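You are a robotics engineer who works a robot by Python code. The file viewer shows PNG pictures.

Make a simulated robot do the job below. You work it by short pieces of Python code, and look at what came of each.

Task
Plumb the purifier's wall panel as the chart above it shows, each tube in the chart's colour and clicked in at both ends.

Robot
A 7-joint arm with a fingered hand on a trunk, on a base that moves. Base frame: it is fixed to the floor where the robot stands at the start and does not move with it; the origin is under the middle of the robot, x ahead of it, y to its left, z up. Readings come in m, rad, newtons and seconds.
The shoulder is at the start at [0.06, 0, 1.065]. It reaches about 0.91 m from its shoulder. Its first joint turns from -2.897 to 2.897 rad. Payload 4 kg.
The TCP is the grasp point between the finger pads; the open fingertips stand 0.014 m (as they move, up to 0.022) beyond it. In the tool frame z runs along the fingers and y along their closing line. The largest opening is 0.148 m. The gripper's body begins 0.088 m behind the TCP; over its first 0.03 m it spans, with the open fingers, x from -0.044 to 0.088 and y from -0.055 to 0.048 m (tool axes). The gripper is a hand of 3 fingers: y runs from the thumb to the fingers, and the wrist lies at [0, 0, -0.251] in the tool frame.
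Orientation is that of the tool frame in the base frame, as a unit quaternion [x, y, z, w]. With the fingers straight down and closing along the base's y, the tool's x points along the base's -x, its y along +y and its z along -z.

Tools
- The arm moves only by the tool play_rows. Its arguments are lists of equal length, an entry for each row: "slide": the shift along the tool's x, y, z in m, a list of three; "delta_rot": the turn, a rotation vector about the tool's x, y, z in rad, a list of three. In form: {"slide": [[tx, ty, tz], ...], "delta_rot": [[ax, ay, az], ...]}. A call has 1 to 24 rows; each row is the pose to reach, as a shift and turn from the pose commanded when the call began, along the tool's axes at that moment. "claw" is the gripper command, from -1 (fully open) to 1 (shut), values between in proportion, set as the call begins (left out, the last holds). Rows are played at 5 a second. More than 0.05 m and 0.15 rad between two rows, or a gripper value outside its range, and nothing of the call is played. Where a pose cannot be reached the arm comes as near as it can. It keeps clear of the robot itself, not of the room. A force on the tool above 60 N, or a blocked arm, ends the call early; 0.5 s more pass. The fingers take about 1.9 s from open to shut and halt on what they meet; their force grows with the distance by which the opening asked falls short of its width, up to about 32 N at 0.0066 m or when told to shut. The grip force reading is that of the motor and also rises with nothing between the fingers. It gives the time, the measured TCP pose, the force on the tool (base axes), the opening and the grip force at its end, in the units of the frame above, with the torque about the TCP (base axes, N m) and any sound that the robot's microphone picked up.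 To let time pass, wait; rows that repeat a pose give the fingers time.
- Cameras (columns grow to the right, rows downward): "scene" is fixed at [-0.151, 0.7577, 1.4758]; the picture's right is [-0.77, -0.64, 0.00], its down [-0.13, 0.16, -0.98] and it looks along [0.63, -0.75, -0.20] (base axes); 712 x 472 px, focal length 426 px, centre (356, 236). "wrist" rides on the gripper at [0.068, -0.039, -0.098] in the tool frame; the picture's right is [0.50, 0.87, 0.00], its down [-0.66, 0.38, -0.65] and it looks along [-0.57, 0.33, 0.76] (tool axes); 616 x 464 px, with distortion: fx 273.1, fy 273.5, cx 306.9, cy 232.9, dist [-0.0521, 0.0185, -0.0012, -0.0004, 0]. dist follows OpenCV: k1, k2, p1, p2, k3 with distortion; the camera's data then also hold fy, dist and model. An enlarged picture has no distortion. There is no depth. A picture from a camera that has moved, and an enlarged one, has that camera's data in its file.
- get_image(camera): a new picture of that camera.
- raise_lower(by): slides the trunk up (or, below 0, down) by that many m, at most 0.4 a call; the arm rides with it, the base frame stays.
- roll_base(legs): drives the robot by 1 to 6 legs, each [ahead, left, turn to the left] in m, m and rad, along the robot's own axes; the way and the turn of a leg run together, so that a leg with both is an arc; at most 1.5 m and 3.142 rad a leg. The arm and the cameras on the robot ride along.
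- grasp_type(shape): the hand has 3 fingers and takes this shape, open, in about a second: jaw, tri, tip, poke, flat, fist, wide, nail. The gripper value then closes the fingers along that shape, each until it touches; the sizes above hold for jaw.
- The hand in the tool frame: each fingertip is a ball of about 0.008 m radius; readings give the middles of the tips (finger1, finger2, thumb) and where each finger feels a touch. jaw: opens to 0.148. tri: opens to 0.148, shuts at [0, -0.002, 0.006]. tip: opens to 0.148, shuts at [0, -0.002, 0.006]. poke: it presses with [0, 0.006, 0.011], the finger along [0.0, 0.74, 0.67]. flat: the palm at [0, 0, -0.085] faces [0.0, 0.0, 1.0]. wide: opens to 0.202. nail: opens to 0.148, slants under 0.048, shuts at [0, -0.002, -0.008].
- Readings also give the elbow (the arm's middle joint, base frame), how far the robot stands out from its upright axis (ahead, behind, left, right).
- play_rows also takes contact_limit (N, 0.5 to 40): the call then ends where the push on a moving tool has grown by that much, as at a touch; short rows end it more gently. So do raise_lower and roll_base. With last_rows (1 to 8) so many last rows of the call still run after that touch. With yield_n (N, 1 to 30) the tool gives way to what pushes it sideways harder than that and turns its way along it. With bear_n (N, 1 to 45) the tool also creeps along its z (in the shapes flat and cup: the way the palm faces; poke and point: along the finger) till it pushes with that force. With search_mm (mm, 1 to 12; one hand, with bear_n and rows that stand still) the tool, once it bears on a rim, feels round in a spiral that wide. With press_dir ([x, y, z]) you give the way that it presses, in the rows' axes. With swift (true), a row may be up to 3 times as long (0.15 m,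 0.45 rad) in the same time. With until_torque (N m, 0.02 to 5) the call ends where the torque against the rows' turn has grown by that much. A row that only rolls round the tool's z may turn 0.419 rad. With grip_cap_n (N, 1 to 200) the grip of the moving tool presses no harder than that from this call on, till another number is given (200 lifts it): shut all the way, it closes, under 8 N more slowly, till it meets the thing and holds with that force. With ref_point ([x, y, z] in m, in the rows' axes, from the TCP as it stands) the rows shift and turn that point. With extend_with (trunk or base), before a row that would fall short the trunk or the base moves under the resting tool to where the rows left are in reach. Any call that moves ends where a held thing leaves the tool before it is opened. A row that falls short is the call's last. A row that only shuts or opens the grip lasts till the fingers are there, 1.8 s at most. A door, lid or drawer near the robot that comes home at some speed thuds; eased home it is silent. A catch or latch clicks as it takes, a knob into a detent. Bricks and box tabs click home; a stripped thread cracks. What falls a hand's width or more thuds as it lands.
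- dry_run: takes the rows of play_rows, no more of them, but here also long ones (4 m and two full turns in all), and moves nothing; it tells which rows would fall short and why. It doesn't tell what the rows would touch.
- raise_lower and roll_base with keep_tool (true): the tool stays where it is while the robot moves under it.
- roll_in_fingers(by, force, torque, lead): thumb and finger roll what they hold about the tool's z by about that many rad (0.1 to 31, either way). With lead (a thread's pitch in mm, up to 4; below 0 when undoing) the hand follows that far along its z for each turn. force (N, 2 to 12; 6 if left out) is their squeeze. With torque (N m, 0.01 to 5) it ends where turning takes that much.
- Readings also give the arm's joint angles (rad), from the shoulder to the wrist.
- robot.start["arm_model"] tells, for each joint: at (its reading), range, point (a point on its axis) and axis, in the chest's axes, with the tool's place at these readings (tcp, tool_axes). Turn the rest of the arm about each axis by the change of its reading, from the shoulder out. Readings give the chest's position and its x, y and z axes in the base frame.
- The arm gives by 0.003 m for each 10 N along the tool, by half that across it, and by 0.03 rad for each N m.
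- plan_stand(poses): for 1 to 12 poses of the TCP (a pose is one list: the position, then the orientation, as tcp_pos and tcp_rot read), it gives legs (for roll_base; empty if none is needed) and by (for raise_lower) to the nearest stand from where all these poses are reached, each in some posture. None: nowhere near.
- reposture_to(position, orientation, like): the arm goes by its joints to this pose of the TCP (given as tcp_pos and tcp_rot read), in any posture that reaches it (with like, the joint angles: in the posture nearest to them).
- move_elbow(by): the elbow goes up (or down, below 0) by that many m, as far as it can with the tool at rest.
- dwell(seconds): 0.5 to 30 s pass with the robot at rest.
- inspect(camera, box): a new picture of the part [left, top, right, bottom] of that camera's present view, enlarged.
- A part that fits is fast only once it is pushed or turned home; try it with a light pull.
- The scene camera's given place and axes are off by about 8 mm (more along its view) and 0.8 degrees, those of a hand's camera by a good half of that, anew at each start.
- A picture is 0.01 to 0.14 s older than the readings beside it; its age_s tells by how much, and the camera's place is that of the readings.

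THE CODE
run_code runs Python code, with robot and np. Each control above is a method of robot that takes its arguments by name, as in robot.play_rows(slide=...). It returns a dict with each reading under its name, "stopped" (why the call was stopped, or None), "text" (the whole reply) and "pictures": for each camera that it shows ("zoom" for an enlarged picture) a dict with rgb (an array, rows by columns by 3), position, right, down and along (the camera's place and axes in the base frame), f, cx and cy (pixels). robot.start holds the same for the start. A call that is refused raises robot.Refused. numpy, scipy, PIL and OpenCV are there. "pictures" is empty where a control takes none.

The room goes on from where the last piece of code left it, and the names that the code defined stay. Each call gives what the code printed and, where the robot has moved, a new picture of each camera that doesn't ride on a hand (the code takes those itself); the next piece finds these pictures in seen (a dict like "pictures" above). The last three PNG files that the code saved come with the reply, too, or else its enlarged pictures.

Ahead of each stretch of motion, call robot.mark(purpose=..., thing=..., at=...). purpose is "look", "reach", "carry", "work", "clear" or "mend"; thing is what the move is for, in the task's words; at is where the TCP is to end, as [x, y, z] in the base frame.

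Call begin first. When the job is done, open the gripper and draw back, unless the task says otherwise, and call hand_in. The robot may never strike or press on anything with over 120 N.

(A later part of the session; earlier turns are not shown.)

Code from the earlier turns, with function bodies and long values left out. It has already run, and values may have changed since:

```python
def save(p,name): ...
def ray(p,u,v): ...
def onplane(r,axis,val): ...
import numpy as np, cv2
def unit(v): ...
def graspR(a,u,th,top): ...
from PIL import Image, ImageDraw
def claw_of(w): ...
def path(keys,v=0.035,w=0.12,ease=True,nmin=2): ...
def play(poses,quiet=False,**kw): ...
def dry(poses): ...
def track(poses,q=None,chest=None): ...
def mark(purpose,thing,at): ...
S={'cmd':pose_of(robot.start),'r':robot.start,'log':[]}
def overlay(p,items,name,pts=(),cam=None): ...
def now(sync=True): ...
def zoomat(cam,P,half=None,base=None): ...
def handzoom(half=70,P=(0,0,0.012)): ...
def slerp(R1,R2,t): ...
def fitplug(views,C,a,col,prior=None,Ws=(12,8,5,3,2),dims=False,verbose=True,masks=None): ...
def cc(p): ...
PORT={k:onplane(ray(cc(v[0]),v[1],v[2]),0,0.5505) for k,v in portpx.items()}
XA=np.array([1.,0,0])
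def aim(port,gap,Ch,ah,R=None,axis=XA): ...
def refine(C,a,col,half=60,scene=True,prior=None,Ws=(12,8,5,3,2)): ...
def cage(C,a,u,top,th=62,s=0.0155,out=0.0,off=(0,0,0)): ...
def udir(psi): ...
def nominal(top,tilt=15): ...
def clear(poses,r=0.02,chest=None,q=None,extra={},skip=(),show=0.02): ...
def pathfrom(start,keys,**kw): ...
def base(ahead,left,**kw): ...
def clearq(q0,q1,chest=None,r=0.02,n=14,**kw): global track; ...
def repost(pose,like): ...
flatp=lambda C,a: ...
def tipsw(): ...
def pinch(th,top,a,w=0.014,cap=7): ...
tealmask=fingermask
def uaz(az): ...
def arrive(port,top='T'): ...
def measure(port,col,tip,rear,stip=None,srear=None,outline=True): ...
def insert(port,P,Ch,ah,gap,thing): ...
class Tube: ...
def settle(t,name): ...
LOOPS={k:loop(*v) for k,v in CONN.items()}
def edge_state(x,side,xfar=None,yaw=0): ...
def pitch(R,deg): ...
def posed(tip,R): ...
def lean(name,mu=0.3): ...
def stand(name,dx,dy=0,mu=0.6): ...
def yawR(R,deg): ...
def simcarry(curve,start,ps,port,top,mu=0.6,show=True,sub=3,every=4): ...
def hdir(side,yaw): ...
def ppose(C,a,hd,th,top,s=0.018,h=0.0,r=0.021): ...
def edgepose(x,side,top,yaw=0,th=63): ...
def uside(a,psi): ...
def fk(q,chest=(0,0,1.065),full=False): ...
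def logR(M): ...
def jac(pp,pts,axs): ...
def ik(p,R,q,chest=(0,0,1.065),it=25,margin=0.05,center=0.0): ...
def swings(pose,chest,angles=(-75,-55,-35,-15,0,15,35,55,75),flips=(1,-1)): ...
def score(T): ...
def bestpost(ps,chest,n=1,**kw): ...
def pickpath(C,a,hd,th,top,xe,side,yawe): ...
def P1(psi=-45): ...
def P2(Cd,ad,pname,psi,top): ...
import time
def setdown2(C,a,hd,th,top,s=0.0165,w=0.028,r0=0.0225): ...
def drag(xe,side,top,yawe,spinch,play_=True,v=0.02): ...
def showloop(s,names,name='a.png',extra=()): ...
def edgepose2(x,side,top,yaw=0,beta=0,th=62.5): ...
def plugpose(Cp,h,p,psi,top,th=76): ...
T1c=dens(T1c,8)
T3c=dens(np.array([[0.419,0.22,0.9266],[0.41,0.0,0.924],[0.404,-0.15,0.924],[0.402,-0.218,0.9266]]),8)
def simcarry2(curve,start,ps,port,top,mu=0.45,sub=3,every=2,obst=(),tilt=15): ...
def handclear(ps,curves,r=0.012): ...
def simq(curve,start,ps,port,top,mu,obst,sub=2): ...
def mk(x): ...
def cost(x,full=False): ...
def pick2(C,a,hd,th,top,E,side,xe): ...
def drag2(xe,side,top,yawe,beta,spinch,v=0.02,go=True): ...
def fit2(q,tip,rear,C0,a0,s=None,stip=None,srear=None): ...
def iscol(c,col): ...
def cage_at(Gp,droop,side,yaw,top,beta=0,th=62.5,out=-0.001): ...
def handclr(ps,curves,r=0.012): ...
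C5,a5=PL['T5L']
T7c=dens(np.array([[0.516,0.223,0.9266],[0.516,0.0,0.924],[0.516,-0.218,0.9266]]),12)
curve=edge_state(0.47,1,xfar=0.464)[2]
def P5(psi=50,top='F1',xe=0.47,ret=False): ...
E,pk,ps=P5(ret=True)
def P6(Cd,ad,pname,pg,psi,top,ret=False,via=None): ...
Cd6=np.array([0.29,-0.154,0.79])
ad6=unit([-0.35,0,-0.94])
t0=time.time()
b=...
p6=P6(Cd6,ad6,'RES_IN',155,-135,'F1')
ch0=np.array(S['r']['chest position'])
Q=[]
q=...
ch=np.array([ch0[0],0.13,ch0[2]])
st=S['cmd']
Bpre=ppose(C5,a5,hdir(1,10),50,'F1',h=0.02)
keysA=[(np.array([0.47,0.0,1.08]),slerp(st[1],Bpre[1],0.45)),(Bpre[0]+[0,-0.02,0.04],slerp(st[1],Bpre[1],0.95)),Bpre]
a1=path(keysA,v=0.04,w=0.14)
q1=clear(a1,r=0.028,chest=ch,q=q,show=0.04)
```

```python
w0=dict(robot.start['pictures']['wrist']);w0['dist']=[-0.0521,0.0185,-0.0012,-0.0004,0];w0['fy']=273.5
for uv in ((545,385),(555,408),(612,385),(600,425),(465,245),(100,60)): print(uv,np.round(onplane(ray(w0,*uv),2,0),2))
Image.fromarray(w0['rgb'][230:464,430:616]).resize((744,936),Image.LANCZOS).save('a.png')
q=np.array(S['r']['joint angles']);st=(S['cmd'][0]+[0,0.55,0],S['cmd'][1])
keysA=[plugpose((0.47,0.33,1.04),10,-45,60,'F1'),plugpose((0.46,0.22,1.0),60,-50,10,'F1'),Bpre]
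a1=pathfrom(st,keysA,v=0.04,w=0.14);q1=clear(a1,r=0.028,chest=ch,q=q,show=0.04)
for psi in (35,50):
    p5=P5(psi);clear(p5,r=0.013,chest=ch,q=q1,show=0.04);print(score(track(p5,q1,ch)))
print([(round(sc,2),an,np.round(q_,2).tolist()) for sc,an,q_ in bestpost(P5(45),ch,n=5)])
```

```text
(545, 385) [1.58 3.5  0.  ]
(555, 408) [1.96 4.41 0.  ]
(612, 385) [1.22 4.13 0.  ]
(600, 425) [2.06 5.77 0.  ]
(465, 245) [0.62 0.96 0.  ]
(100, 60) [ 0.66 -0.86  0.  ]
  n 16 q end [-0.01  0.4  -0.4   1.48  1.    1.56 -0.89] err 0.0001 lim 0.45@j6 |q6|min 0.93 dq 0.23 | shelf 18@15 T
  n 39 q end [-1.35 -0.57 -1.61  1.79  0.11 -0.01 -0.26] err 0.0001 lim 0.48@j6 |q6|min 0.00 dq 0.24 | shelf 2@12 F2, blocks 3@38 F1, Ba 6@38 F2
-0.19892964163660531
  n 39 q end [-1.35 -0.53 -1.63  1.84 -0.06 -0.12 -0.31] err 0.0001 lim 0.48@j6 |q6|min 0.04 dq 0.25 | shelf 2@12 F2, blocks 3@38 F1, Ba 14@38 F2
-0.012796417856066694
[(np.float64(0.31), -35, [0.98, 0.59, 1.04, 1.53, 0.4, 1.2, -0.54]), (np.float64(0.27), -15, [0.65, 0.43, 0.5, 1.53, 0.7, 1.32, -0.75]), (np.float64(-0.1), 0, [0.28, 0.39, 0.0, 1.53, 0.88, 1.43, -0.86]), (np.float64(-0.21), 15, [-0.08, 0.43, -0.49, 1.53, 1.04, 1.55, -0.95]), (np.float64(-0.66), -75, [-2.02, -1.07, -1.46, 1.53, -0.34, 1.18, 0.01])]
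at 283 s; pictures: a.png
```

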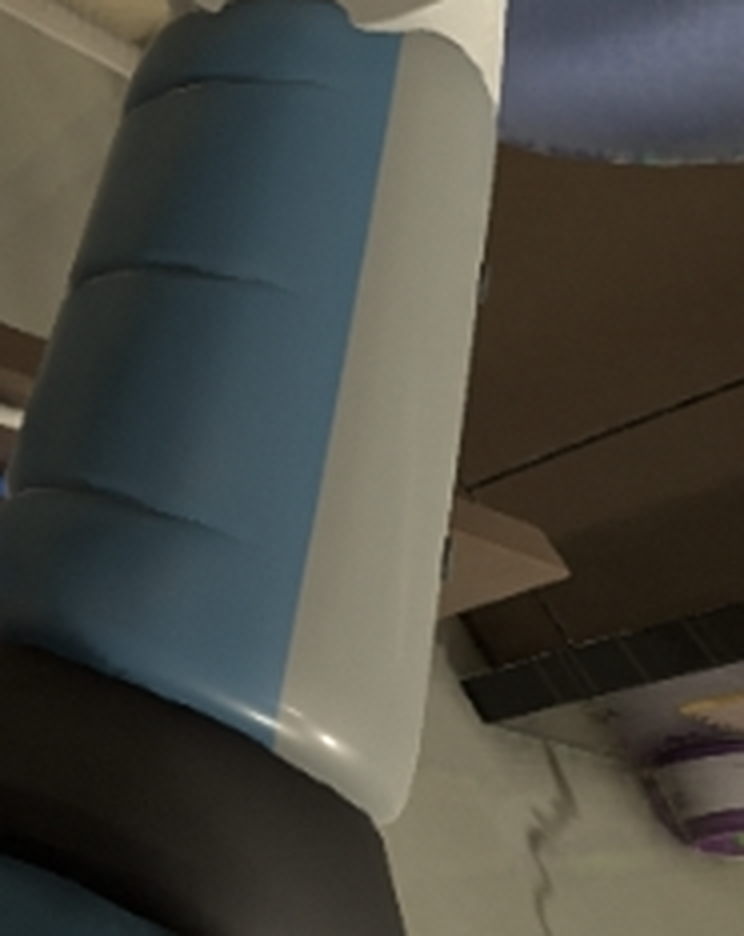

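```python
for y in (0.13,0.2,0.26):
    ch=np.array([ch0[0],y,ch0[2]]);st=(S['cmd'][0]+[0,y-ch0[1],0],S['cmd'][1])
    a1=pathfrom(st,[plugpose((0.47,0.33,1.04),10,-45,60,'F1'),plugpose((0.46,0.22,1.0),60,-50,10,'F1'),Bpre],v=0.04,w=0.14);q1=track(a1,q,ch)[-1,:7]
    print(y,np.round(q1,2),[(psi,round(score(track(P5(psi),q1,ch)),2)) for psi in (30,45,60,80)])
    for psi in (35,50): print('    ',psi,[(round(float(sc),2),an) for sc,an,q_ in bestpost(P5(psi),ch,n=3,angles=(-45,-35,-25,-15,0),flips=(1,))])
    for z in (0.68,0.76):
        b=bestpost(P6(Cd6,ad6,'RES_IN',155,-135,'T'),(ch[0],y,z));print('     P6',z,[(round(float(sc),2),an,np.round(q_,1).tolist()) for sc,an,q_ in b])
```

```text
0.13 [-0.02  0.4  -0.41  1.48  1.    1.56 -0.89] [(30, np.float64(-0.15)), (45, np.float64(-0.11)), (60, np.float64(0.0)), (80, np.float64(0.06))]
     35 [(0.46, -25), (0.4, -15), (0.3, -35)]
     50 [(0.31, -35), (0.3, -25), (0.2, -15)]
     P6 0.68 [(0.47, 0, [0.7, -0.0, 0.0, 1.6, -0.1, 1.4, -0.3])]
     P6 0.76 [(0.45, 0, [0.7, -0.0, -0.0, 1.8, -0.1, 1.2, -0.2])]
0.2 [ 0.02  0.51 -0.6   1.37  1.06  1.75 -0.99] [(30, np.float64(0.08)), (45, np.float64(-0.26)), (60, np.float64(-0.33)), (80, np.float64(-0.06))]
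     35 [(0.49, -15), (0.49, -25), (0.45, 0)]
     50 [(0.45, -25), (0.43, -15), (0.32, 0)]
     P6 0.68 [(-4.59, -35, [1.9, 0.3, 1.4, 1.4, -0.5, 1.5, -0.1])]
     P6 0.76 [(-1.12, -35, [2.0, 0.4, 1.5, 1.7, -0.5, 1.3, -0.0])]
0.26 [ 0.1   0.63 -0.71  1.23  1.14  1.91 -1.05] [(30, np.float64(0.03)), (45, np.float64(-0.03)), (60, np.float64(-0.36)), (80, np.float64(-0.44))]
     35 [(0.48, -25), (0.43, -15), (0.39, -35)]
     50 [(0.48, -25), (0.43, -15), (0.4, -35)]
     P6 0.68 [(-9.04, -55, [1.7, 0.6, 1.5, 1.2, -0.8, 1.7, -0.1])]
     P6 0.76 [(-6.07, -35, [1.8, 0.4, 1.2, 1.5, -0.5, 1.3, -0.1])]
at 283 s; pictures: none, as the robot has not moved
```

```python
ch=np.array([ch0[0],0.13,ch0[2]])
sc,an,qB=bestpost(P5(40),ch,n=1,angles=(-25,),flips=(1,))[0];print(sc,np.round(qB,2))
for dz in (0.02,0.05):
    via=(Bpre[0]+[0,0,dz],Bpre[1]);qv=ik(*via,qB,ch)[0]
    Pq=clearq(q,qv,chest=ch,r=0.03,n=16,show=0.07);print(np.round(Pq[::2],3))
clear(P5(40),r=0.013,chest=ch,q=qB,show=0.04)
```

```text
0.4142000450027594 [ 0.84  0.49  0.79  1.53  0.56  1.25 -0.65]
  n 16 q end [ 0.84  0.46  0.79  1.44  0.56  1.34 -0.58] err 0.0000 lim 0.67@j6 |q6|min 1.21 dq 0.16 | shelf -21@8 F2, blocks 53@12 wrist
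[[0.481 0.398 1.064]
 [0.5   0.301 1.002]
 [0.489 0.228 0.939]
 [0.463 0.185 0.886]
 [0.436 0.174 0.852]
 [0.423 0.184 0.847]
 [0.43  0.198 0.875]
 [0.453 0.197 0.937]]
  n 16 q end [ 0.82  0.45  0.8   1.36  0.56  1.4  -0.52] err 0.0000 lim 0.60@j6 |q6|min 1.21 dq 0.16 | shelf -21@7 F1, blocks 48@15 F2
[[0.481 0.398 1.064]
 [0.5   0.302 1.008]
 [0.491 0.229 0.949]
 [0.466 0.187 0.899]
 [0.442 0.176 0.869]
 [0.43  0.185 0.867]
 [0.436 0.198 0.899]
 [0.456 0.197 0.965]]
  n 39 q end [ 0.69  0.14  0.03  1.81  1.87  0.51 -1.68] err 0.0001 lim 0.58@j4 |q6|min 0.51 dq 0.24 | shelf 2@12 F2, blocks 3@38 F1, Ba 9@38 F2
at 283 s; pictures: none, as the robot has not moved
```

```python
for via in ((Bpre[0]+[0,0.03,0.12],Bpre[1]),plugpose((0.47,0.27,1.06),60,-20,5,'F1'),plugpose((0.48,0.30,1.05),50,-10,15,'F1'),plugpose((0.47,0.25,1.10),70,-25,0,'F1')):
    T=track(pathfrom(Bpre,[via],v=0.02),ik(*Bpre,qB,ch)[0],ch);qv=T[-1,:7]
    Pq=clearq(q,qv,chest=ch,r=0.03,n=16,show=0.07);print(np.round(Pq[::3],3).tolist())
# rows with an intermediate that swings the elbow by itself
st=(S['cmd'][0]+[0,0.13-ch0[1],0],S['cmd'][1])
for keysA in ([plugpose((0.47,0.33,1.04),10,-45,60,'F1'),plugpose((0.46,0.22,1.0),60,-50,10,'F1'),Bpre],[plugpose((0.47,0.33,1.06),-10,-30,40,'F1'),plugpose((0.47,0.22,1.02),40,-40,0,'F1'),Bpre],[plugpose((0.47,0.35,1.06),20,-25,70,'F1'),plugpose((0.47,0.25,1.02),70,-30,30,'F1'),Bpre],[plugpose((0.46,0.35,1.04),0,-70,80,'F1'),plugpose((0.46,0.25,1.0),50,-70,30,'F1'),Bpre]):
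    a1=pathfrom(st,keysA,v=0.04,w=0.14);q1=clear(a1,r=0.028,chest=ch,q=q,show=0.04)
```

```text
n 16 q end [ 0.73  0.44  0.81  1.15  0.54  1.51 -0.34] err 0.0000 lim 0.50@j6 |q6|min 1.21 dq 0.16 | shelf -19@8 F1, blocks 32@15 F2
[[0.481, 0.398, 1.064], [0.499, 0.274, 0.996], [0.475, 0.209, 0.931], [0.451, 0.206, 0.907], [0.453, 0.226, 0.956], [0.467, 0.216, 1.08]]
  n 16 q end [ 0.95  0.09  0.87  1.64  0.9   1.11 -0.46] err 0.0000 lim 0.73@j4 |q6|min 1.11 dq 0.18 | shelf -20@6 F1, blocks 59@15 F2
[[0.481, 0.398, 1.064], [0.483, 0.255, 0.974], [0.437, 0.199, 0.908], [0.406, 0.216, 0.897], [0.419, 0.252, 0.955], [0.461, 0.254, 1.068]]
  n 16 q end [ 1.04 -0.11  0.94  1.94  1.38  0.88 -0.87] err 0.0000 lim 0.62@j4 |q6|min 0.88 dq 0.21 | shelf -19@5 F1, blocks 66@15 F2
[[0.481, 0.398, 1.064], [0.462, 0.251, 0.95], [0.394, 0.221, 0.881], [0.363, 0.267, 0.886], [0.396, 0.308, 0.956], [0.467, 0.285, 1.055]]
  n 16 q end [ 0.78  0.3   0.81  1.24  0.63  1.39 -0.22] err 0.0000 lim 0.62@j6 |q6|min 1.21 dq 0.16 | shelf -17@8 T, blocks 46@15 F2
[[0.481, 0.398, 1.064], [0.496, 0.269, 0.998], [0.47, 0.207, 0.94], [0.447, 0.209, 0.926], [0.45, 0.234, 0.983], [0.464, 0.234, 1.109]]
  n 16 q end [-0.02  0.4  -0.41  1.48  1.    1.56 -0.89] err 0.0001 lim 0.45@j6 |q6|min 0.93 dq 0.23 | shelf 18@15 T
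  n 19 q end [-0.13  0.43 -0.57  1.48  1.06  1.61 -0.91] err 0.0001 lim 0.40@j6 |q6|min 0.90 dq 0.32 | shelf 18@18 T
  n 15 q end [-2.14 -0.59 -2.05  1.48  0.36  1.23 -0.48] err 0.0001 lim 0.52@j3 |q6|min 0.48 dq 0.45 | shelf 18@14 T
  n 19 q end [ 0.23  0.38 -0.07  1.48  0.9   1.48 -0.83] err 0.0001 lim 0.44@j6 |q6|min 1.07 dq 0.20 | shelf 18@18 T
at 283 s; pictures: none, as the robot has not moved
```

```python
rng=np.random.default_rng(1);p5=P5(36);best=[]
t0=time.time()
while time.time()-t0<40:
    k=[(0.46,0.35,1.05,rng.uniform(-20,60),rng.uniform(-90,-40),rng.uniform(50,140)),(0.46,0.25,1.0,rng.uniform(40,100),rng.uniform(-85,-45),rng.uniform(0,70))]
    a1=pathfrom(st,[plugpose(r[:3],*r[3:],'F1') for r in k]+[Bpre],v=0.04,w=0.14);T=track(a1,q,ch)
    s1=score(T)
    if s1<0.2 or T[-1,2]<0.05: continue
    best.append((min(s1,score(track(p5,T[-1,:7],ch)))-0.02*len(a1),len(a1),np.round(k).tolist(),np.round(T[-1,:7],2),k))
best.sort(key=lambda x:-x[0])
for b in best[:5]: print(round(b[0]+0.02*b[1],2),b[1:4])
```

```text
0.22 (23, [[0.0, 0.0, 1.0, -13.0, -67.0, 53.0], [0.0, 0.0, 1.0, 97.0, -83.0, 15.0]], array([ 0.39,  0.38,  0.15,  1.48,  0.83,  1.43, -0.79]))
-0.2 (20, [[0.0, 0.0, 1.0, 10.0, -78.0, 50.0], [0.0, 0.0, 1.0, 91.0, -50.0, 10.0]], array([ 0.34,  0.38,  0.08,  1.48,  0.85,  1.45, -0.8 ]))
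-0.22 (22, [[0.0, 0.0, 1.0, -1.0, -77.0, 69.0], [0.0, 0.0, 1.0, 100.0, -70.0, 22.0]], array([ 0.34,  0.38,  0.07,  1.48,  0.85,  1.45, -0.8 ]))
-0.26 (20, [[0.0, 0.0, 1.0, -12.0, -70.0, 62.0], [0.0, 0.0, 1.0, 73.0, -62.0, 9.0]], array([ 0.33,  0.38,  0.06,  1.48,  0.85,  1.45, -0.8 ]))
-0.27 (20, [[0.0, 0.0, 1.0, -8.0, -64.0, 63.0], [0.0, 0.0, 1.0, 83.0, -74.0, 9.0]], array([ 0.32,  0.38,  0.06,  1.48,  0.85,  1.45, -0.81]))
at 283 s; pictures: none, as the robot has not moved
```

```python
for via in (plugpose((0.46,0.33,1.07),10,-45,60,'F1'),plugpose((0.46,0.30,1.07),30,-50,40,'F1'),plugpose((0.46,0.26,1.07),50,-50,20,'F1')):
    back=pathfrom(Bpre,[(Bpre[0]+[0,0.01,0.04],Bpre[1]),via],v=0.03);T=track(back,ik(*Bpre,qB,ch)[0],ch);qv=T[-1,:7]
    Pq=clearq(q,qv,chest=ch,r=0.03,n=16,show=0.07);print(np.round(Pq[::3],3).tolist())
# rows first, then the elbow swing on the way down
via=(Bpre[0]+[0,0.03,0.08],Bpre[1]);a1=pathfrom(st,[plugpose((0.46,0.35,1.06),5,-55,70,'F1'),plugpose((0.46,0.27,1.05),60,-55,20,'F1'),via],v=0.04,w=0.14);q1=clear(a1,r=0.028,chest=ch,q=q,show=0.06)
e=(Bpre[0]+[0,0,0.015],Bpre[1]);qv=ik(*e,qB,ch)[0];Pq=clearq(q1,qv,chest=ch,r=0.026,n=16,show=0.07);print(np.round(Pq[::3],3).tolist())
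```

```text
n 16 q end [ 0.23  0.15  0.98  1.38 -0.68  1.25  0.71] err 0.0000 lim 0.73@j4 |q6|min 1.21 dq 0.08 | 
[[0.481, 0.398, 1.064], [0.491, 0.355, 1.053], [0.49, 0.326, 1.046], [0.481, 0.313, 1.048], [0.466, 0.314, 1.06], [0.446, 0.329, 1.084]]
  n 16 q end [ 0.37  0.12  0.84  1.32 -0.22  1.23  0.35] err 0.0000 lim 0.73@j4 |q6|min 1.21 dq 0.11 | shelf 68@7 T, blocks 69@8 F2
[[0.481, 0.398, 1.064], [0.496, 0.323, 1.043], [0.491, 0.277, 1.026], [0.478, 0.261, 1.023], [0.463, 0.27, 1.042], [0.449, 0.295, 1.086]]
  n 16 q end [0.49 0.18 0.76 1.23 0.08 1.35 0.09] err 0.0000 lim 0.65@j6 |q6|min 1.21 dq 0.13 | shelf 47@8 T, blocks 58@6 F2
[[0.481, 0.398, 1.064], [0.499, 0.297, 1.034], [0.489, 0.236, 1.005], [0.471, 0.218, 0.995], [0.459, 0.229, 1.02], [0.452, 0.251, 1.086]]
  n 17 q end [ 0.07  0.34 -0.2   1.3   0.94  1.61 -0.63] err 0.0001 lim 0.40@j6 |q6|min 1.05 dq 0.20 | blocks 35@16 F2
  n 16 q end [ 0.84  0.47  0.79  1.45  0.56  1.33 -0.59] err 0.0000 lim 0.40@j6 |q6|min 1.33 dq 0.07 | shelf 32@13 F2, blocks 35@0 F2
[[0.467, 0.216, 1.04], [0.471, 0.208, 1.014], [0.472, 0.202, 0.994], [0.471, 0.196, 0.981], [0.469, 0.191, 0.974], [0.467, 0.186, 0.975]]
at 283 s; pictures: none, as the robot has not moved
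```

```python
mark('reach','red tube for MEMBRANE WASTE - RESTRICTOR IN',Bpre[0])
base(0,0.13-ch0[1])
ch=np.array(S['r']['chest position'])
via=plugpose((0.46,0.30,1.07),30,-50,40,'F1');back=pathfrom(Bpre,[(Bpre[0]+[0,0.01,0.04],Bpre[1]),via],v=0.03);qv=track(back,ik(*Bpre,qB,ch)[0],ch)[-1,:7]
Pq=clearq(np.array(S['r']['joint angles']),qv,r=0.03,n=16,show=0.08)
repost(via,qv)
ps=path([(Bpre[0]+[0,0.01,0.04],Bpre[1]),Bpre],w=0.13);clear(ps,r=0.026,show=0.04)
play(ps,claw=claw_of(0.032));now()
WTHR=70
C,a=refine(C5,a5,'red',scene=False,prior=flatp);print(C5,a5);save(S['w'],'b.png')
```

```text
t 287.2 stop None | p [0.4819 0.3998 1.063 ] dcmd mm [0. 0. 0.] deg [0. 0. 0.] | F [-0.7, 1.3, -0.8] M [-0.04, 0.0, 0.0] | w 0.046 gf 0.0 | q [-1.031, 0.291, -0.161, 1.84, -1.817, 1.204, 1.721]
   base [-0.0818, 0.1315, -0.001] chest [-0.0855, 0.1315, 0.8791]
  n 16 q end [ 0.37  0.12  0.85  1.32 -0.22  1.23  0.35] err 0.0000 lim 0.73@j4 |q6|min 1.20 dq 0.11 | shelf 68@6 T, blocks 69@8 F2
t 289.8 stop None | p [0.4493 0.2932 1.0859] dcmd mm [ 0.1 -1.4  0.1] deg [-0.01  0.15 -0.35] | F [0.0, 0.5, -0.9] M [0.02, -0.05, 0.04] | w 0.046 gf 0.1 | q [0.311, 0.113, 0.778, 1.318, -0.208, 1.232, 0.346]
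  n 8 q end [ 0.78  0.45  0.69  1.48  0.61  1.32 -0.65] err 0.0000 lim 0.68@j6 |q6|min 1.16 dq 0.22 | shelf 19@7 T
t 291.8 stop None | p [0.4666 0.1861 0.9601] dcmd mm [-0.1  0.3 -0.3] deg [ 0.12 -0.12  0.19] | F [0.3, -0.4, -0.1] M [0.01, -0.04, 0.01] | w 0.0305 gf 0.0 | q [0.813, 0.464, 0.745, 1.487, 0.59, 1.309, -0.642]
    {"joints allow a turn about the tool's z of": [3.84, -3.491]}
cam-pose [0.4668 0.1866 0.9606] vs cmd mm [0.1 0.8 0.2] deg [ 0.33 -0.1   0.22] vs read [0.2 0.5 0.5] tips [[0.0207, 0.0124, 0.006], [-0.0209, 0.012, 0.0055], [-0.0004, -0.0241, 0.0064]]
C [0.466  0.2013 0.9273] a [0.0115 0.9999 0.0015] n [224] med res [0.15]
[0.4664 0.2013 0.9266] [0.0065 1.     0.    ]
at 292 s; pictures: scene, a.png, b.png
```

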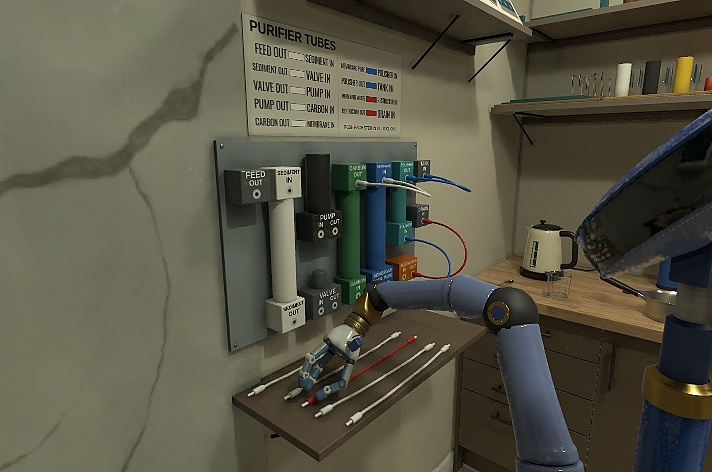

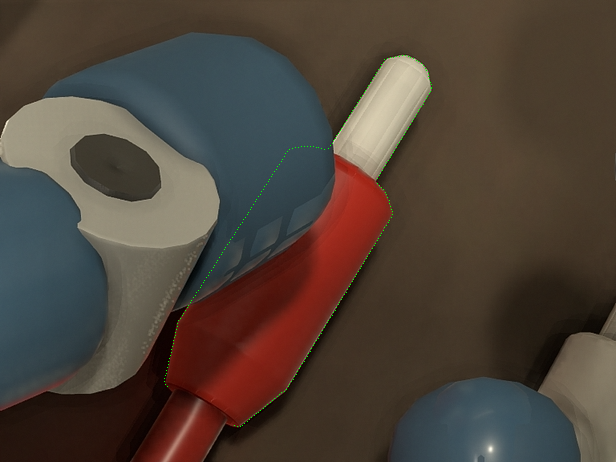

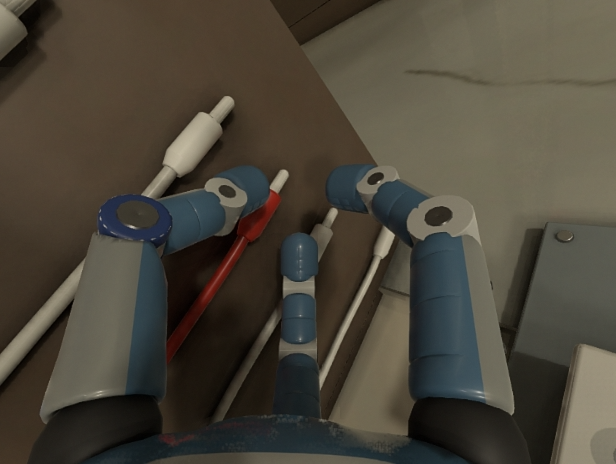

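```python
wc=cc(S['w'])
for uv in ((272,2),(330,92),(376,165)): print(np.round(onplane(ray(wc,*uv),2,0.920),4))
def pickflat(C,a,hd,th,top,thing,w=0.028,s=0.019):
    low=[i for i,k in enumerate(('F1','F2','T')) if k!=top];n=np.cross([0,0,1],a)
    mark('reach',thing,ppose(C,a,hd,th,top)[0])
    r=setdown2(C,a,hd,th,top,w=w,s=s)
    now();tw=tipsw();d=tw-C;print('z',tw[:,2],'side',d@n,'s',-d@a);sp=None
    if (r['stopped'] or r['force'][2]>1.2) and abs((d@n)[low].sum())<0.007 and tw[low,2].max()<0.9325:
        r=pinch(th,top,a,w=0.010,cap=5)
        now(False);tw=tipsw();d=tw-C;print('z',tw[:,2],'side',d@n,'s',-d@a);sp=float((-d@a)[low].mean())
    q=handzoom(90);save(q,'a.png');return sp
sp=pickflat(C,a,hdir(1,8),50,'F1','red tube for MEMBRANE WASTE - RESTRICTOR IN');print(sp)
```

```text
[0.4077 0.2883 0.92  ]
[0.4676 0.2877 0.92  ]
[0.5409 0.2866 0.92  ]
t 293.9 stop stopped in row 7: the force on the tool changed by as much as was asked; the commanded pose now lies on the row's line, as far along as the tool got | p [0.4646 0.183  0.9408] dcmd mm [0. 0. 0.] deg [0. 0. 0.] | F [0.5, 0.3, 2.1] M [0.0, 0.02, -0.05] | w 0.028 gf 0.1 | q [0.803, 0.494, 0.738, 1.499, 0.565, 1.299, -0.677]
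    {'touch': [None, None, [-0.0048, -0.022, 0.0151]], "joints allow a turn about the tool's z of": [3.84, -3.491], 'stopped in row 7': "the force on the tool changed by as much as was asked; the commanded pose now lies on the row's line, as far along as the tool got"}
cam-pose [0.4659 0.1854 0.942 ] vs cmd mm [1.3 2.4 1.2] deg [-0.07 -0.05 -0.07] vs read [1.3 2.4 1.2] tips [[0.019, 0.0116, 0.0056], [-0.0184, 0.0107, 0.0061], [-0.0004, -0.022, 0.0063]]
z [0.9554 0.93   0.9293] side [-0.0031 -0.0181  0.0189] s [-0.0026  0.0204  0.0159]
   r 0.0216 sink 0.0039
t 295.6 stop None | p [0.4659 0.1836 0.938 ] dcmd mm [-0.  -1.8 -0.1] deg [0.07 0.05 0.07] | F [-0.6, -0.6, 2.9] M [-0.01, 0.04, 0.01] | w 0.0115 gf 5.2 | q [0.803, 0.497, 0.737, 1.506, 0.565, 1.292, -0.682]
    {'mean force': [-0.79, -0.27, 2.22], 'touch': [None, [-0.0099, 0.002, 0.0051], [-0.0038, -0.0097, 0.0104]], "joints allow a turn about the tool's z of": [3.84, -3.491]}
cam-pose [0.4646 0.1845 0.9387] vs cmd mm [-1.3 -0.9  0.6] deg [ 0.01  0.05 -0.03] vs read [-1.3  0.9  0.7] tips [[0.0072, 0.0038, 0.0026], [-0.0119, 0.0091, 0.0058], [0.0, -0.0132, 0.0055]]
z [0.9432 0.9305 0.9301] side [ 0.0005 -0.0127  0.0125] s [0.0095 0.0179 0.0153]
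0.016610904895168633
at 296 s; pictures: scene, a.png
```

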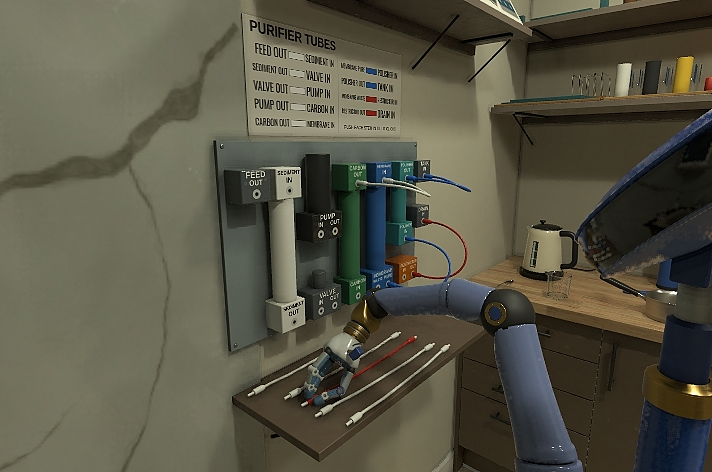

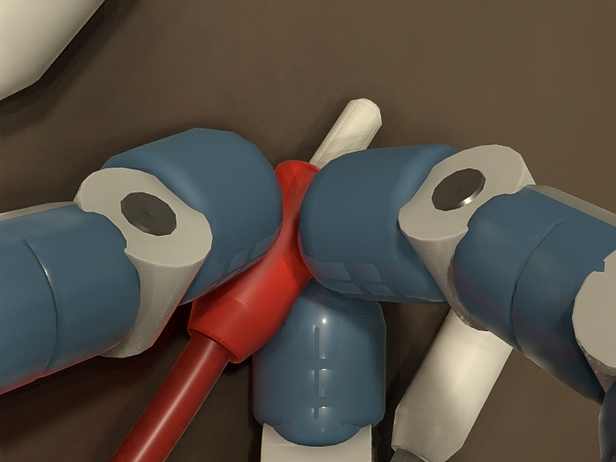

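```python
q,s=drag2(0.467,1,'F1',2,0,sp)
```

```text
n 11 q end [ 0.39  0.52  0.74  1.48  0.39  1.08 -0.4 ] err 0.0001 lim 0.72@j6 |q6|min 1.08 dq 0.06 | shelf 5@0 F2
t 298.3 stop None | p [0.4656 0.351  0.9093] dcmd mm [-0.9 -1.9 -0.5] deg [ 0.15 -0.19 -0.12] | F [-1.0, 0.7, 0.0] M [0.02, -0.01, 0.0] | w 0.012 gf 2.6 | q [0.389, 0.513, 0.731, 1.487, 0.398, 1.077, -0.41]
    {"joints allow a turn about the tool's z of": [3.665, -3.491]}
t 299.3 stop None | p [0.4651 0.3523 0.905 ] dcmd mm [-1.4 -0.6  0.2] deg [ 0.15 -0.19 -0.12] | F [-0.3, -1.0, 0.4] M [-0.02, 0.0, -0.01] | w 0.0338 gf 0.3 | q [0.391, 0.515, 0.731, 1.499, 0.4, 1.065, -0.417]
    {'mean force': [0.28, -0.05, 0.13], "joints allow a turn about the tool's z of": [3.665, -3.491]}
cam-pose [0.4643 0.3527 0.9044] vs cmd mm [-2.2 -0.1 -0.5] deg [ 0.08  0.02 -0.19] vs read [-0.8  0.4 -0.6] tips [[0.0205, 0.0121, 0.006], [-0.0218, 0.013, 0.0053], [0.0004, -0.0249, 0.0058]]
at 299 s; pictures: scene, a.png, b.png
```

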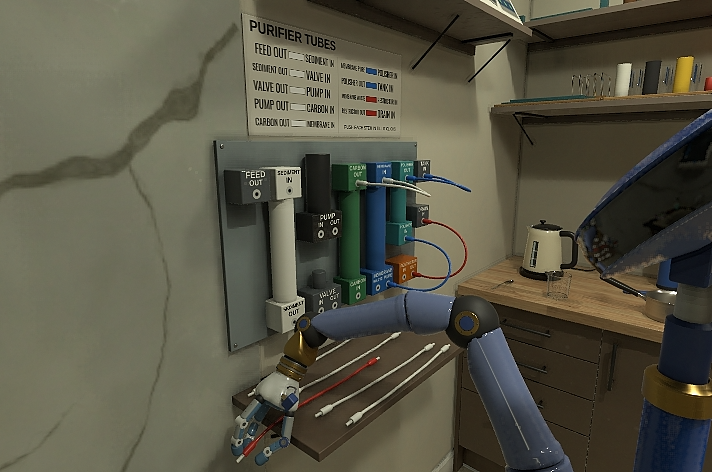

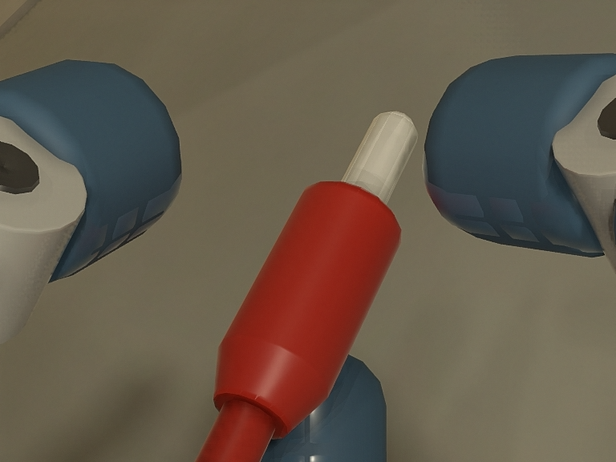

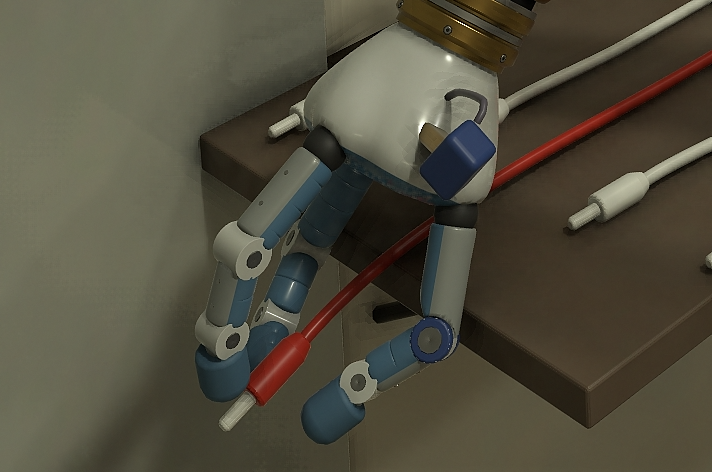

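```python
def edgefit(q,s,tip,rear,stip,srear,col,xe,side):
    C0,a0,_=edge_state(xe,side);C,a=fit2(q,tip,rear,C0,a0,s,stip,srear);print(C,a)
    C2,a2,_=fitplug([q,s],C,a,col,masks=[tealmask(q,2),None],Ws=(4,3,2),prior=lambda C_,a_:list((C_-C)/0.003))
    overlay(q,[(C2,a2)],'a.png');overlay(s,[(C2,a2)],'b.png')
    dr=np.degrees(np.arcsin(-a2[2]));yw=np.degrees(np.arctan2(a2[0],side*a2[1]));print('droop',dr,'yaw',yw);return C2,a2,dr,yw
C,a,dr,yw=edgefit(q,s,(394,122),(248,414),(225,426),(303,338),'red',0.467,1)
g=cage_at(C-a*0.015,dr,1,2,'F1');print(g[0]-S['cmd'][0]);clear([g],r=0.024);clear([g],r=0.012)
```

```text
[0.4651 0.3656 0.8991] [-0.0243  0.9328 -0.3595]
C [0.4662 0.3659 0.8979] a [-0.0245  0.9359 -0.3515] n [239, 35] med res [0.28, 1.51]
droop 20.578290054137867 yaw -1.500045673438274
[ 0.0022 -0.0045  0.0015]
  n 1 q end [ 0.41  0.52  0.74  1.5   0.42  1.07 -0.44] err 0.0000 lim 0.94@j6 |q6|min 1.07 dq 0.00 | shelf 0@0 F2
  n 1 q end [ 0.41  0.52  0.74  1.5   0.42  1.07 -0.44] err 0.0000 lim 0.94@j6 |q6|min 1.07 dq 0.00 | shelf 2@0 F2
at 299 s; pictures: a.png, b.png
```

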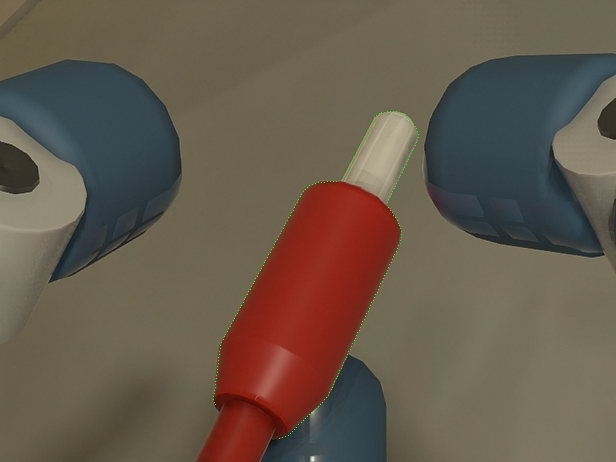

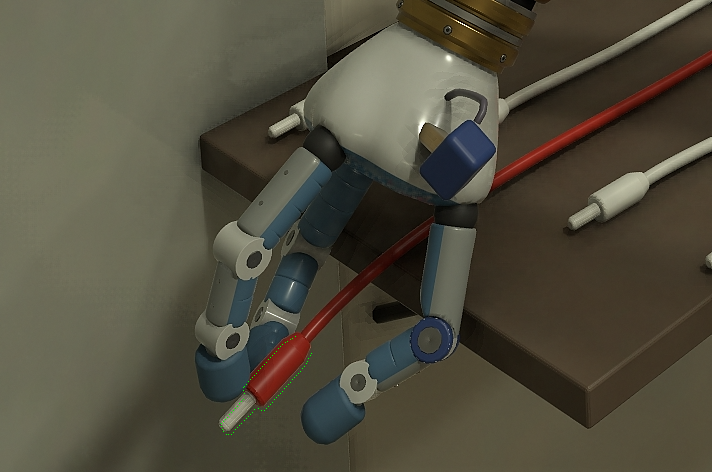

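```python
g=cage_at(C-a*0.0145+[-0.0005,0,0.0005],dr,1,0,'F1',th=60.5);clear([g],r=0.024)
mark('reach','three-finger grip on the red collar',g[0])
r=play([g]*6,claw=1,grip_cap_n=7)
now(False);q=handzoom(75);save(q,'a.png')
E=S['cmd'];top='F1';psi=40;Ch,ah=nominal(top,14);port=PORT['MEM_WASTE'];G=aim(port,0.026,Ch,ah,graspR(XA,udir(psi),76,top))
keys=[(E[0]+[0.005,0.03,0.10],E[1]),plugpose((0.55,0.40,1.31),58,0,0,top),plugpose((0.46,0.24,1.32),22,0,10,top),plugpose((0.45,-0.08,1.13),0,0,psi*0.8,top),G]
ps=path(keys,v=0.046,w=0.14);clear(ps+[aim(port,x,Ch,ah,G[1]) for x in (0.005,-0.016)],r=0.012,show=0.05)
t=simcarry2(edge_state(0.466,1,xfar=0.464)[2],E,ps,'MEM_WASTE','F1',mu=0.4,obst={'T1':T1c,'T3':T3c,'T7':T7c,'Ba':LOOPS['Ba']})
```

```text
n 1 q end [ 0.38  0.53  0.72  1.46  0.37  1.11 -0.42] err 0.0000 lim 0.90@j6 |q6|min 1.11 dq 0.00 | shelf 3@0 T
t 301.0 stop None | p [0.4694 0.3487 0.9061] dcmd mm [ 3.3 -0.1 -0.3] deg [-0.13 -0.05  0.04] | F [-1.1, 0.4, -0.9] M [0.04, 0.01, -0.02] | w 0.0116 gf 6.8 | q [0.374, 0.536, 0.723, 1.449, 0.365, 1.115, -0.419]
    {'mean force': [0.15, 0.06, 0.17], 'touch': [[0.0082, 0.0044, 0.0069], [-0.0064, 0.0039, 0.0043], [0.0006, -0.0055, 0.0044]], "joints allow a turn about the tool's z of": [3.665, -3.491]}
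cam-pose [0.4677 0.3485 0.9057] vs cmd mm [ 1.6 -0.3 -0.7] deg [-0.12  0.04 -0.08] vs read [-1.7 -0.2 -0.4] tips [[0.012, 0.0054, 0.0044], [-0.0103, 0.0053, 0.0058], [-0.0005, -0.0119, 0.0052]]
  n 26 q end [ 0.58  0.14 -0.09  1.81  1.87  0.53 -1.67] err 0.0000 lim 0.58@j4 |q6|min 0.53 dq 0.26 | shelf 22@0 F2, blocks 4@25 F1, Ba 9@25 F2
   mu 0.4 tip [[0.46, -0.04, 0.92], [0.46, -0.01, 0.92], [0.46, 0.04, 0.92], [0.45, 0.12, 0.92], [0.43, 0.22, 0.94], [0.37, 0.21, 0.97], [0.32, 0.16, 0.96], [0.29, 0.1, 0.93], [0.28, 0.04, 0.88], [0.28, -0.02, 0.83], [0.3, -0.09, 0.78], [0.31, -0.14, 0.75], [0.3, -0.15, 0.76], [0.29, -0.15, 0.78]] rest C [ 0.29  -0.151  0.79 ] a [-0.35  0.01 -0.94] {'T1': (0.014, 26), 'T3': (0.023, 8), 'T7': (0.051, 0), 'Ba': (0.048, 26)}
at 302 s; pictures: scene, a.png
```

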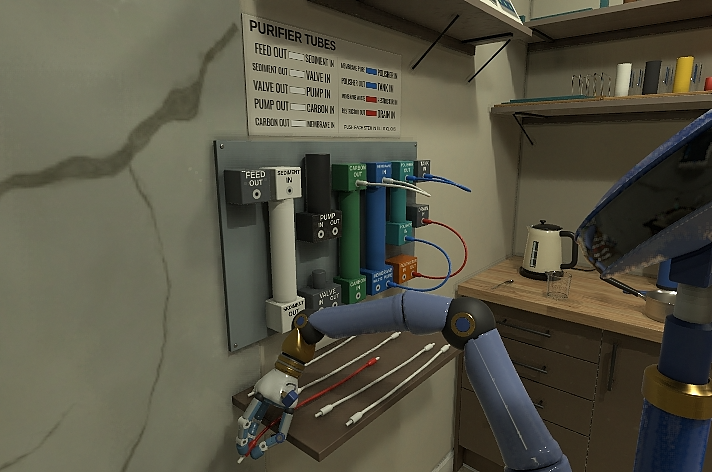

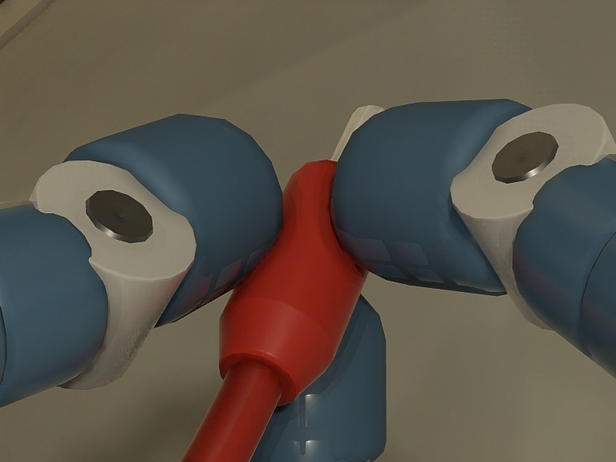

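```python
keys=[(E[0]+[0.005,0.03,0.10],E[1]),plugpose((0.55,0.40,1.315),58,0,0,top),plugpose((0.45,0.24,1.33),22,-2,10,top),plugpose((0.44,-0.08,1.13),0,0,psi*0.8,top),G]
ps=path(keys,v=0.0475,w=0.145);clear(ps,r=0.012,show=0.05);rr=dry(ps)
if len(ps)<=24 and 'every row' in rr['text']:
    mark('carry','red tube to MEMBRANE WASTE',G[0])
    r=play(ps,claw=1,grip_cap_n=21)
    q,s,P=arrive(port)
```

```text
n 24 q end [ 0.55  0.05 -0.19  1.92  1.85  0.6  -1.68] err 0.0001 lim 0.57@j4 |q6|min 0.53 dq 0.27 | shelf 22@0 F2, blocks 36@0 wrist, Ba 14@23 F2
every row is in reach
fingertips at the last pose, as now bent (base frame): [[0.5, -0.146, 1.084], [0.495, -0.167, 1.078], [0.496, -0.15, 1.065]]
t 310.8 stop None | p [ 0.4938 -0.1545  1.0766] dcmd mm [ 5.1 -1.4  0.3] deg [-0.16  0.1  -0.04] | F [0.2, 1.2, 0.6] M [-0.01, -0.02, -0.02] | w 0.0105 gf 20.8 | q [0.483, 0.061, -0.255, 1.904, 1.841, 0.597, -1.667]
    {'touch': [[0.0044, 0.0036, 0.0054], [-0.0082, 0.0044, 0.0051], [-0.0021, -0.0044, 0.0046]], "joints allow a turn about the tool's z of": [4.538, -1.222]}
cam-pose [ 0.4922 -0.1525  1.0786] vs cmd mm [3.5 0.6 2.3] deg [-0.16  0.06 -0.03] vs read [-1.6  2.   2. ] tips [[0.0086, 0.0048, 0.0037], [-0.0116, 0.0059, 0.0053], [0.0001, -0.0086, 0.0048]]
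port [ 0.5485 -0.1504  1.0767] R [9.45   3.6243] n [72, 72] res 0.42
   vs table mm [-2.   3.5  1.3]
at 312 s; pictures: scene, a.png, b.png
```

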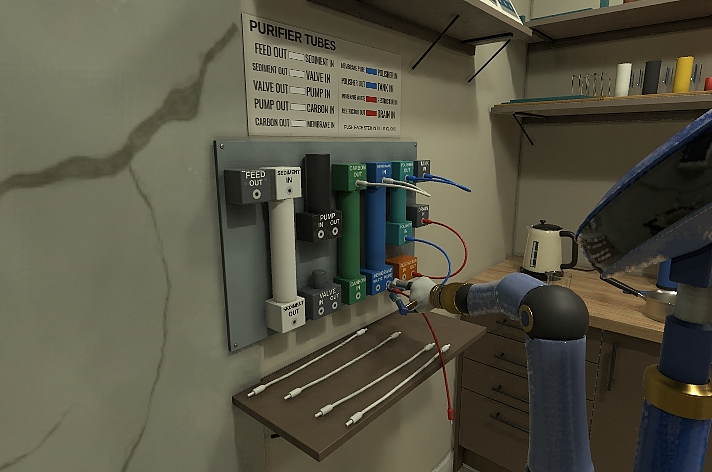

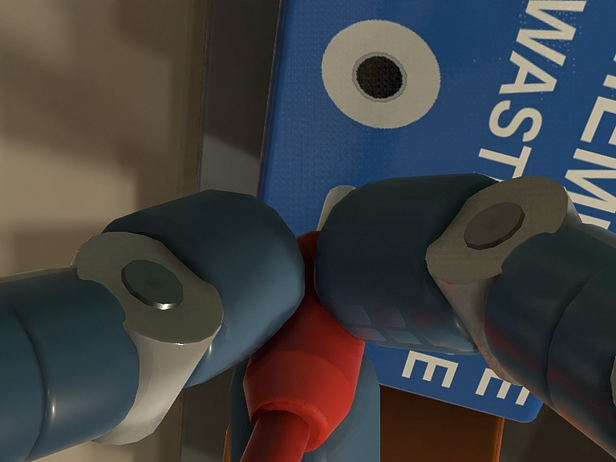

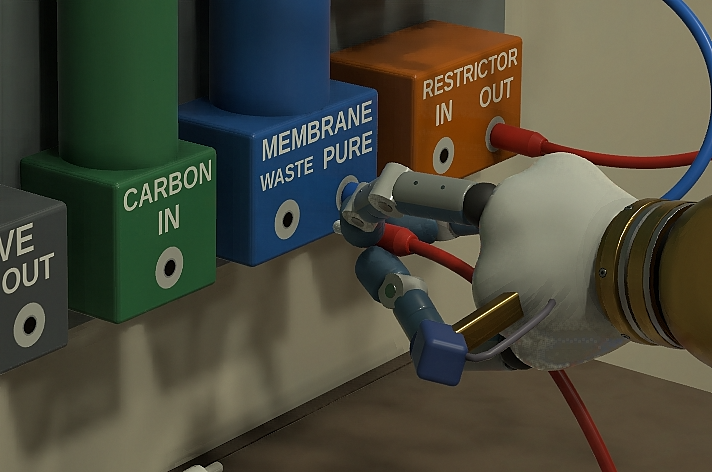

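```python
WTHR=55
P,Ch,ah,gap=measure(PORT['MEM_WASTE'],'red',(345,199),(281,424),(334,226),(414,245))
print(P,Ch,ah,gap)
```

```text
pts res [ 0.   0.  -0.   0.8  0.5  0.4 -0.8  0.3  0.2  0.  -0.3 -1.9 -0.4]
   tilt from z 11.2 toward az 32 | s [12.7 14.3 14.4] dist [11.  10.9  9.9] tip [0.0031 0.0042 0.0338]
C [0.0006 0.0031 0.0181] a [0.1582 0.0939 0.9829] n [49] med res [0.26]
   tilt from z 10.6 toward az 31 | s [12.7 14.2 14.2] dist [10.6 10.8 10.5] tip [0.0031 0.0046 0.0337]
   outline vs points: tip mm [ 0.   0.3 -0.1] deg 0.7
   scene: port along ray mm [0.1] res [ 0.2 -0.5  0.1]
tip-port mm [-22.5  -6.    0.7] axis deg (left,up) [-2.3 -2.3]
[ 0.5486 -0.1505  1.0767] [0.0005 0.0028 0.0182] [0.1611 0.0987 0.982 ] 0.022477140949115904
at 312 s; pictures: a.png, b.png
```

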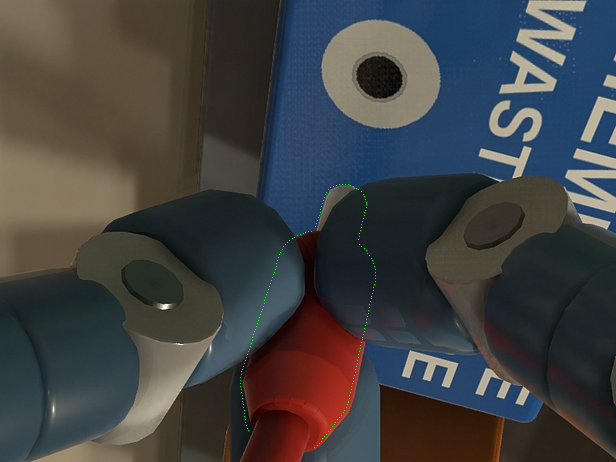

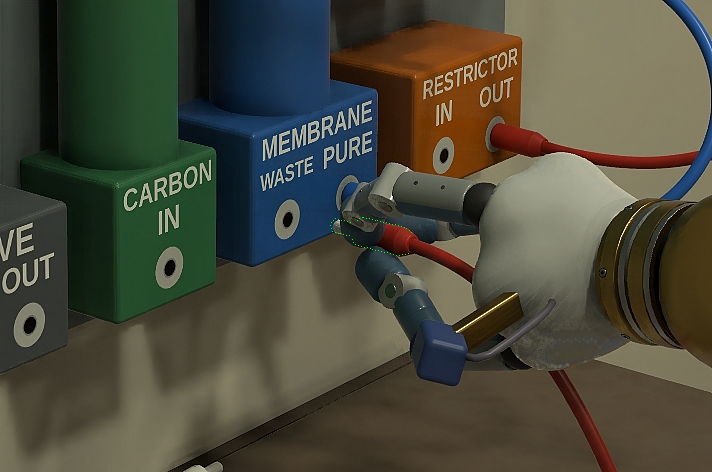

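```python
ok=insert(PORT['MEM_WASTE'],P,Ch,ah,gap,'push the red stem into MEMBRANE WASTE till it clicks')
s3=zoomat('scene',[0.31,-0.154,0.84],90);save(s3,'c.png')
```

```text
t 315.2 stop None | p [ 0.522  -0.1496  1.0748] dcmd mm [-1.  -1.7 -1.7] deg [-0.09  0.   -0.15] | F [-3.5, -1.7, -0.6] M [-0.01, -0.01, -0.06] | w 0.0113 gf 20.9 | q [0.469, 0.136, -0.241, 1.85, 1.932, 0.634, -1.731]
    {'touch': [[0.0048, 0.004, 0.0051], [-0.007, 0.0038, 0.0056], [-0.0009, -0.0054, 0.0039]], "joints allow a turn about the tool's z of": [4.712, -1.222]}
cam-pose [ 0.5211 -0.1477  1.0748] vs cmd mm [-2.   0.1 -1.8] deg [ 0.11  0.07 -0.17] vs read [-0.9  1.9 -0. ] tips [[0.0098, 0.0056, 0.0044], [-0.011, 0.005, 0.0052], [0.0001, -0.0086, 0.0048]]
tip-port mm [ 6.5  0.  -1.8] axis deg (left,up) [-0.2 -0.1]
t 317.5 stop None | p [ 0.5345 -0.1507  1.0756] dcmd mm [-4.  -3.   0.8] deg [-0.02 -0.01 -0.03] | F [-12.3, -0.9, -2.4] M [0.02, -0.03, 0.0] | w 0.0113 gf 20.9 | q [0.461, 0.168, -0.236, 1.812, 1.939, 0.616, -1.724]
    {'touch': [[0.0046, 0.0043, 0.0039], [-0.0076, 0.0035, 0.0047], [-0.0013, -0.0049, 0.0039]], "joints allow a turn about the tool's z of": [4.712, -1.222], 'heard': 'snap'}
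t 319.2 stop None | p [ 0.5332 -0.149   1.0739] dcmd mm [ 5.3 -1.3 -0.9] deg [-0.07  0.04  0.04] | F [6.1, -4.1, -0.9] M [0.01, -0.06, 0.06] | w 0.011 gf 21.0 | q [0.463, 0.161, -0.237, 1.82, 1.936, 0.625, -1.726]
    {'mean force': [6.1, -4.82, -0.38], 'touch': [[0.0046, 0.0065, 0.005], [-0.0078, 0.004, 0.0051], [-0.0021, -0.0047, 0.0043]], "joints allow a turn about the tool's z of": [4.712, -1.222]}
   moved back mm 1.3
cam-pose [ 0.5335 -0.1495  1.0735] vs cmd mm [ 5.6 -1.8 -1.2] deg [ 0.12 -0.05  0.13] vs read [ 0.3 -0.5 -0.4] tips [[0.0089, 0.0063, 0.0048], [-0.012, 0.0062, 0.0048], [0.0005, -0.009, 0.0038]]
tip-port mm [18.9 -1.7 -3. ] axis deg (left,up) [-0. -0.]
SNAP
at 319 s; pictures: scene, a.png, b.png, c.png
```

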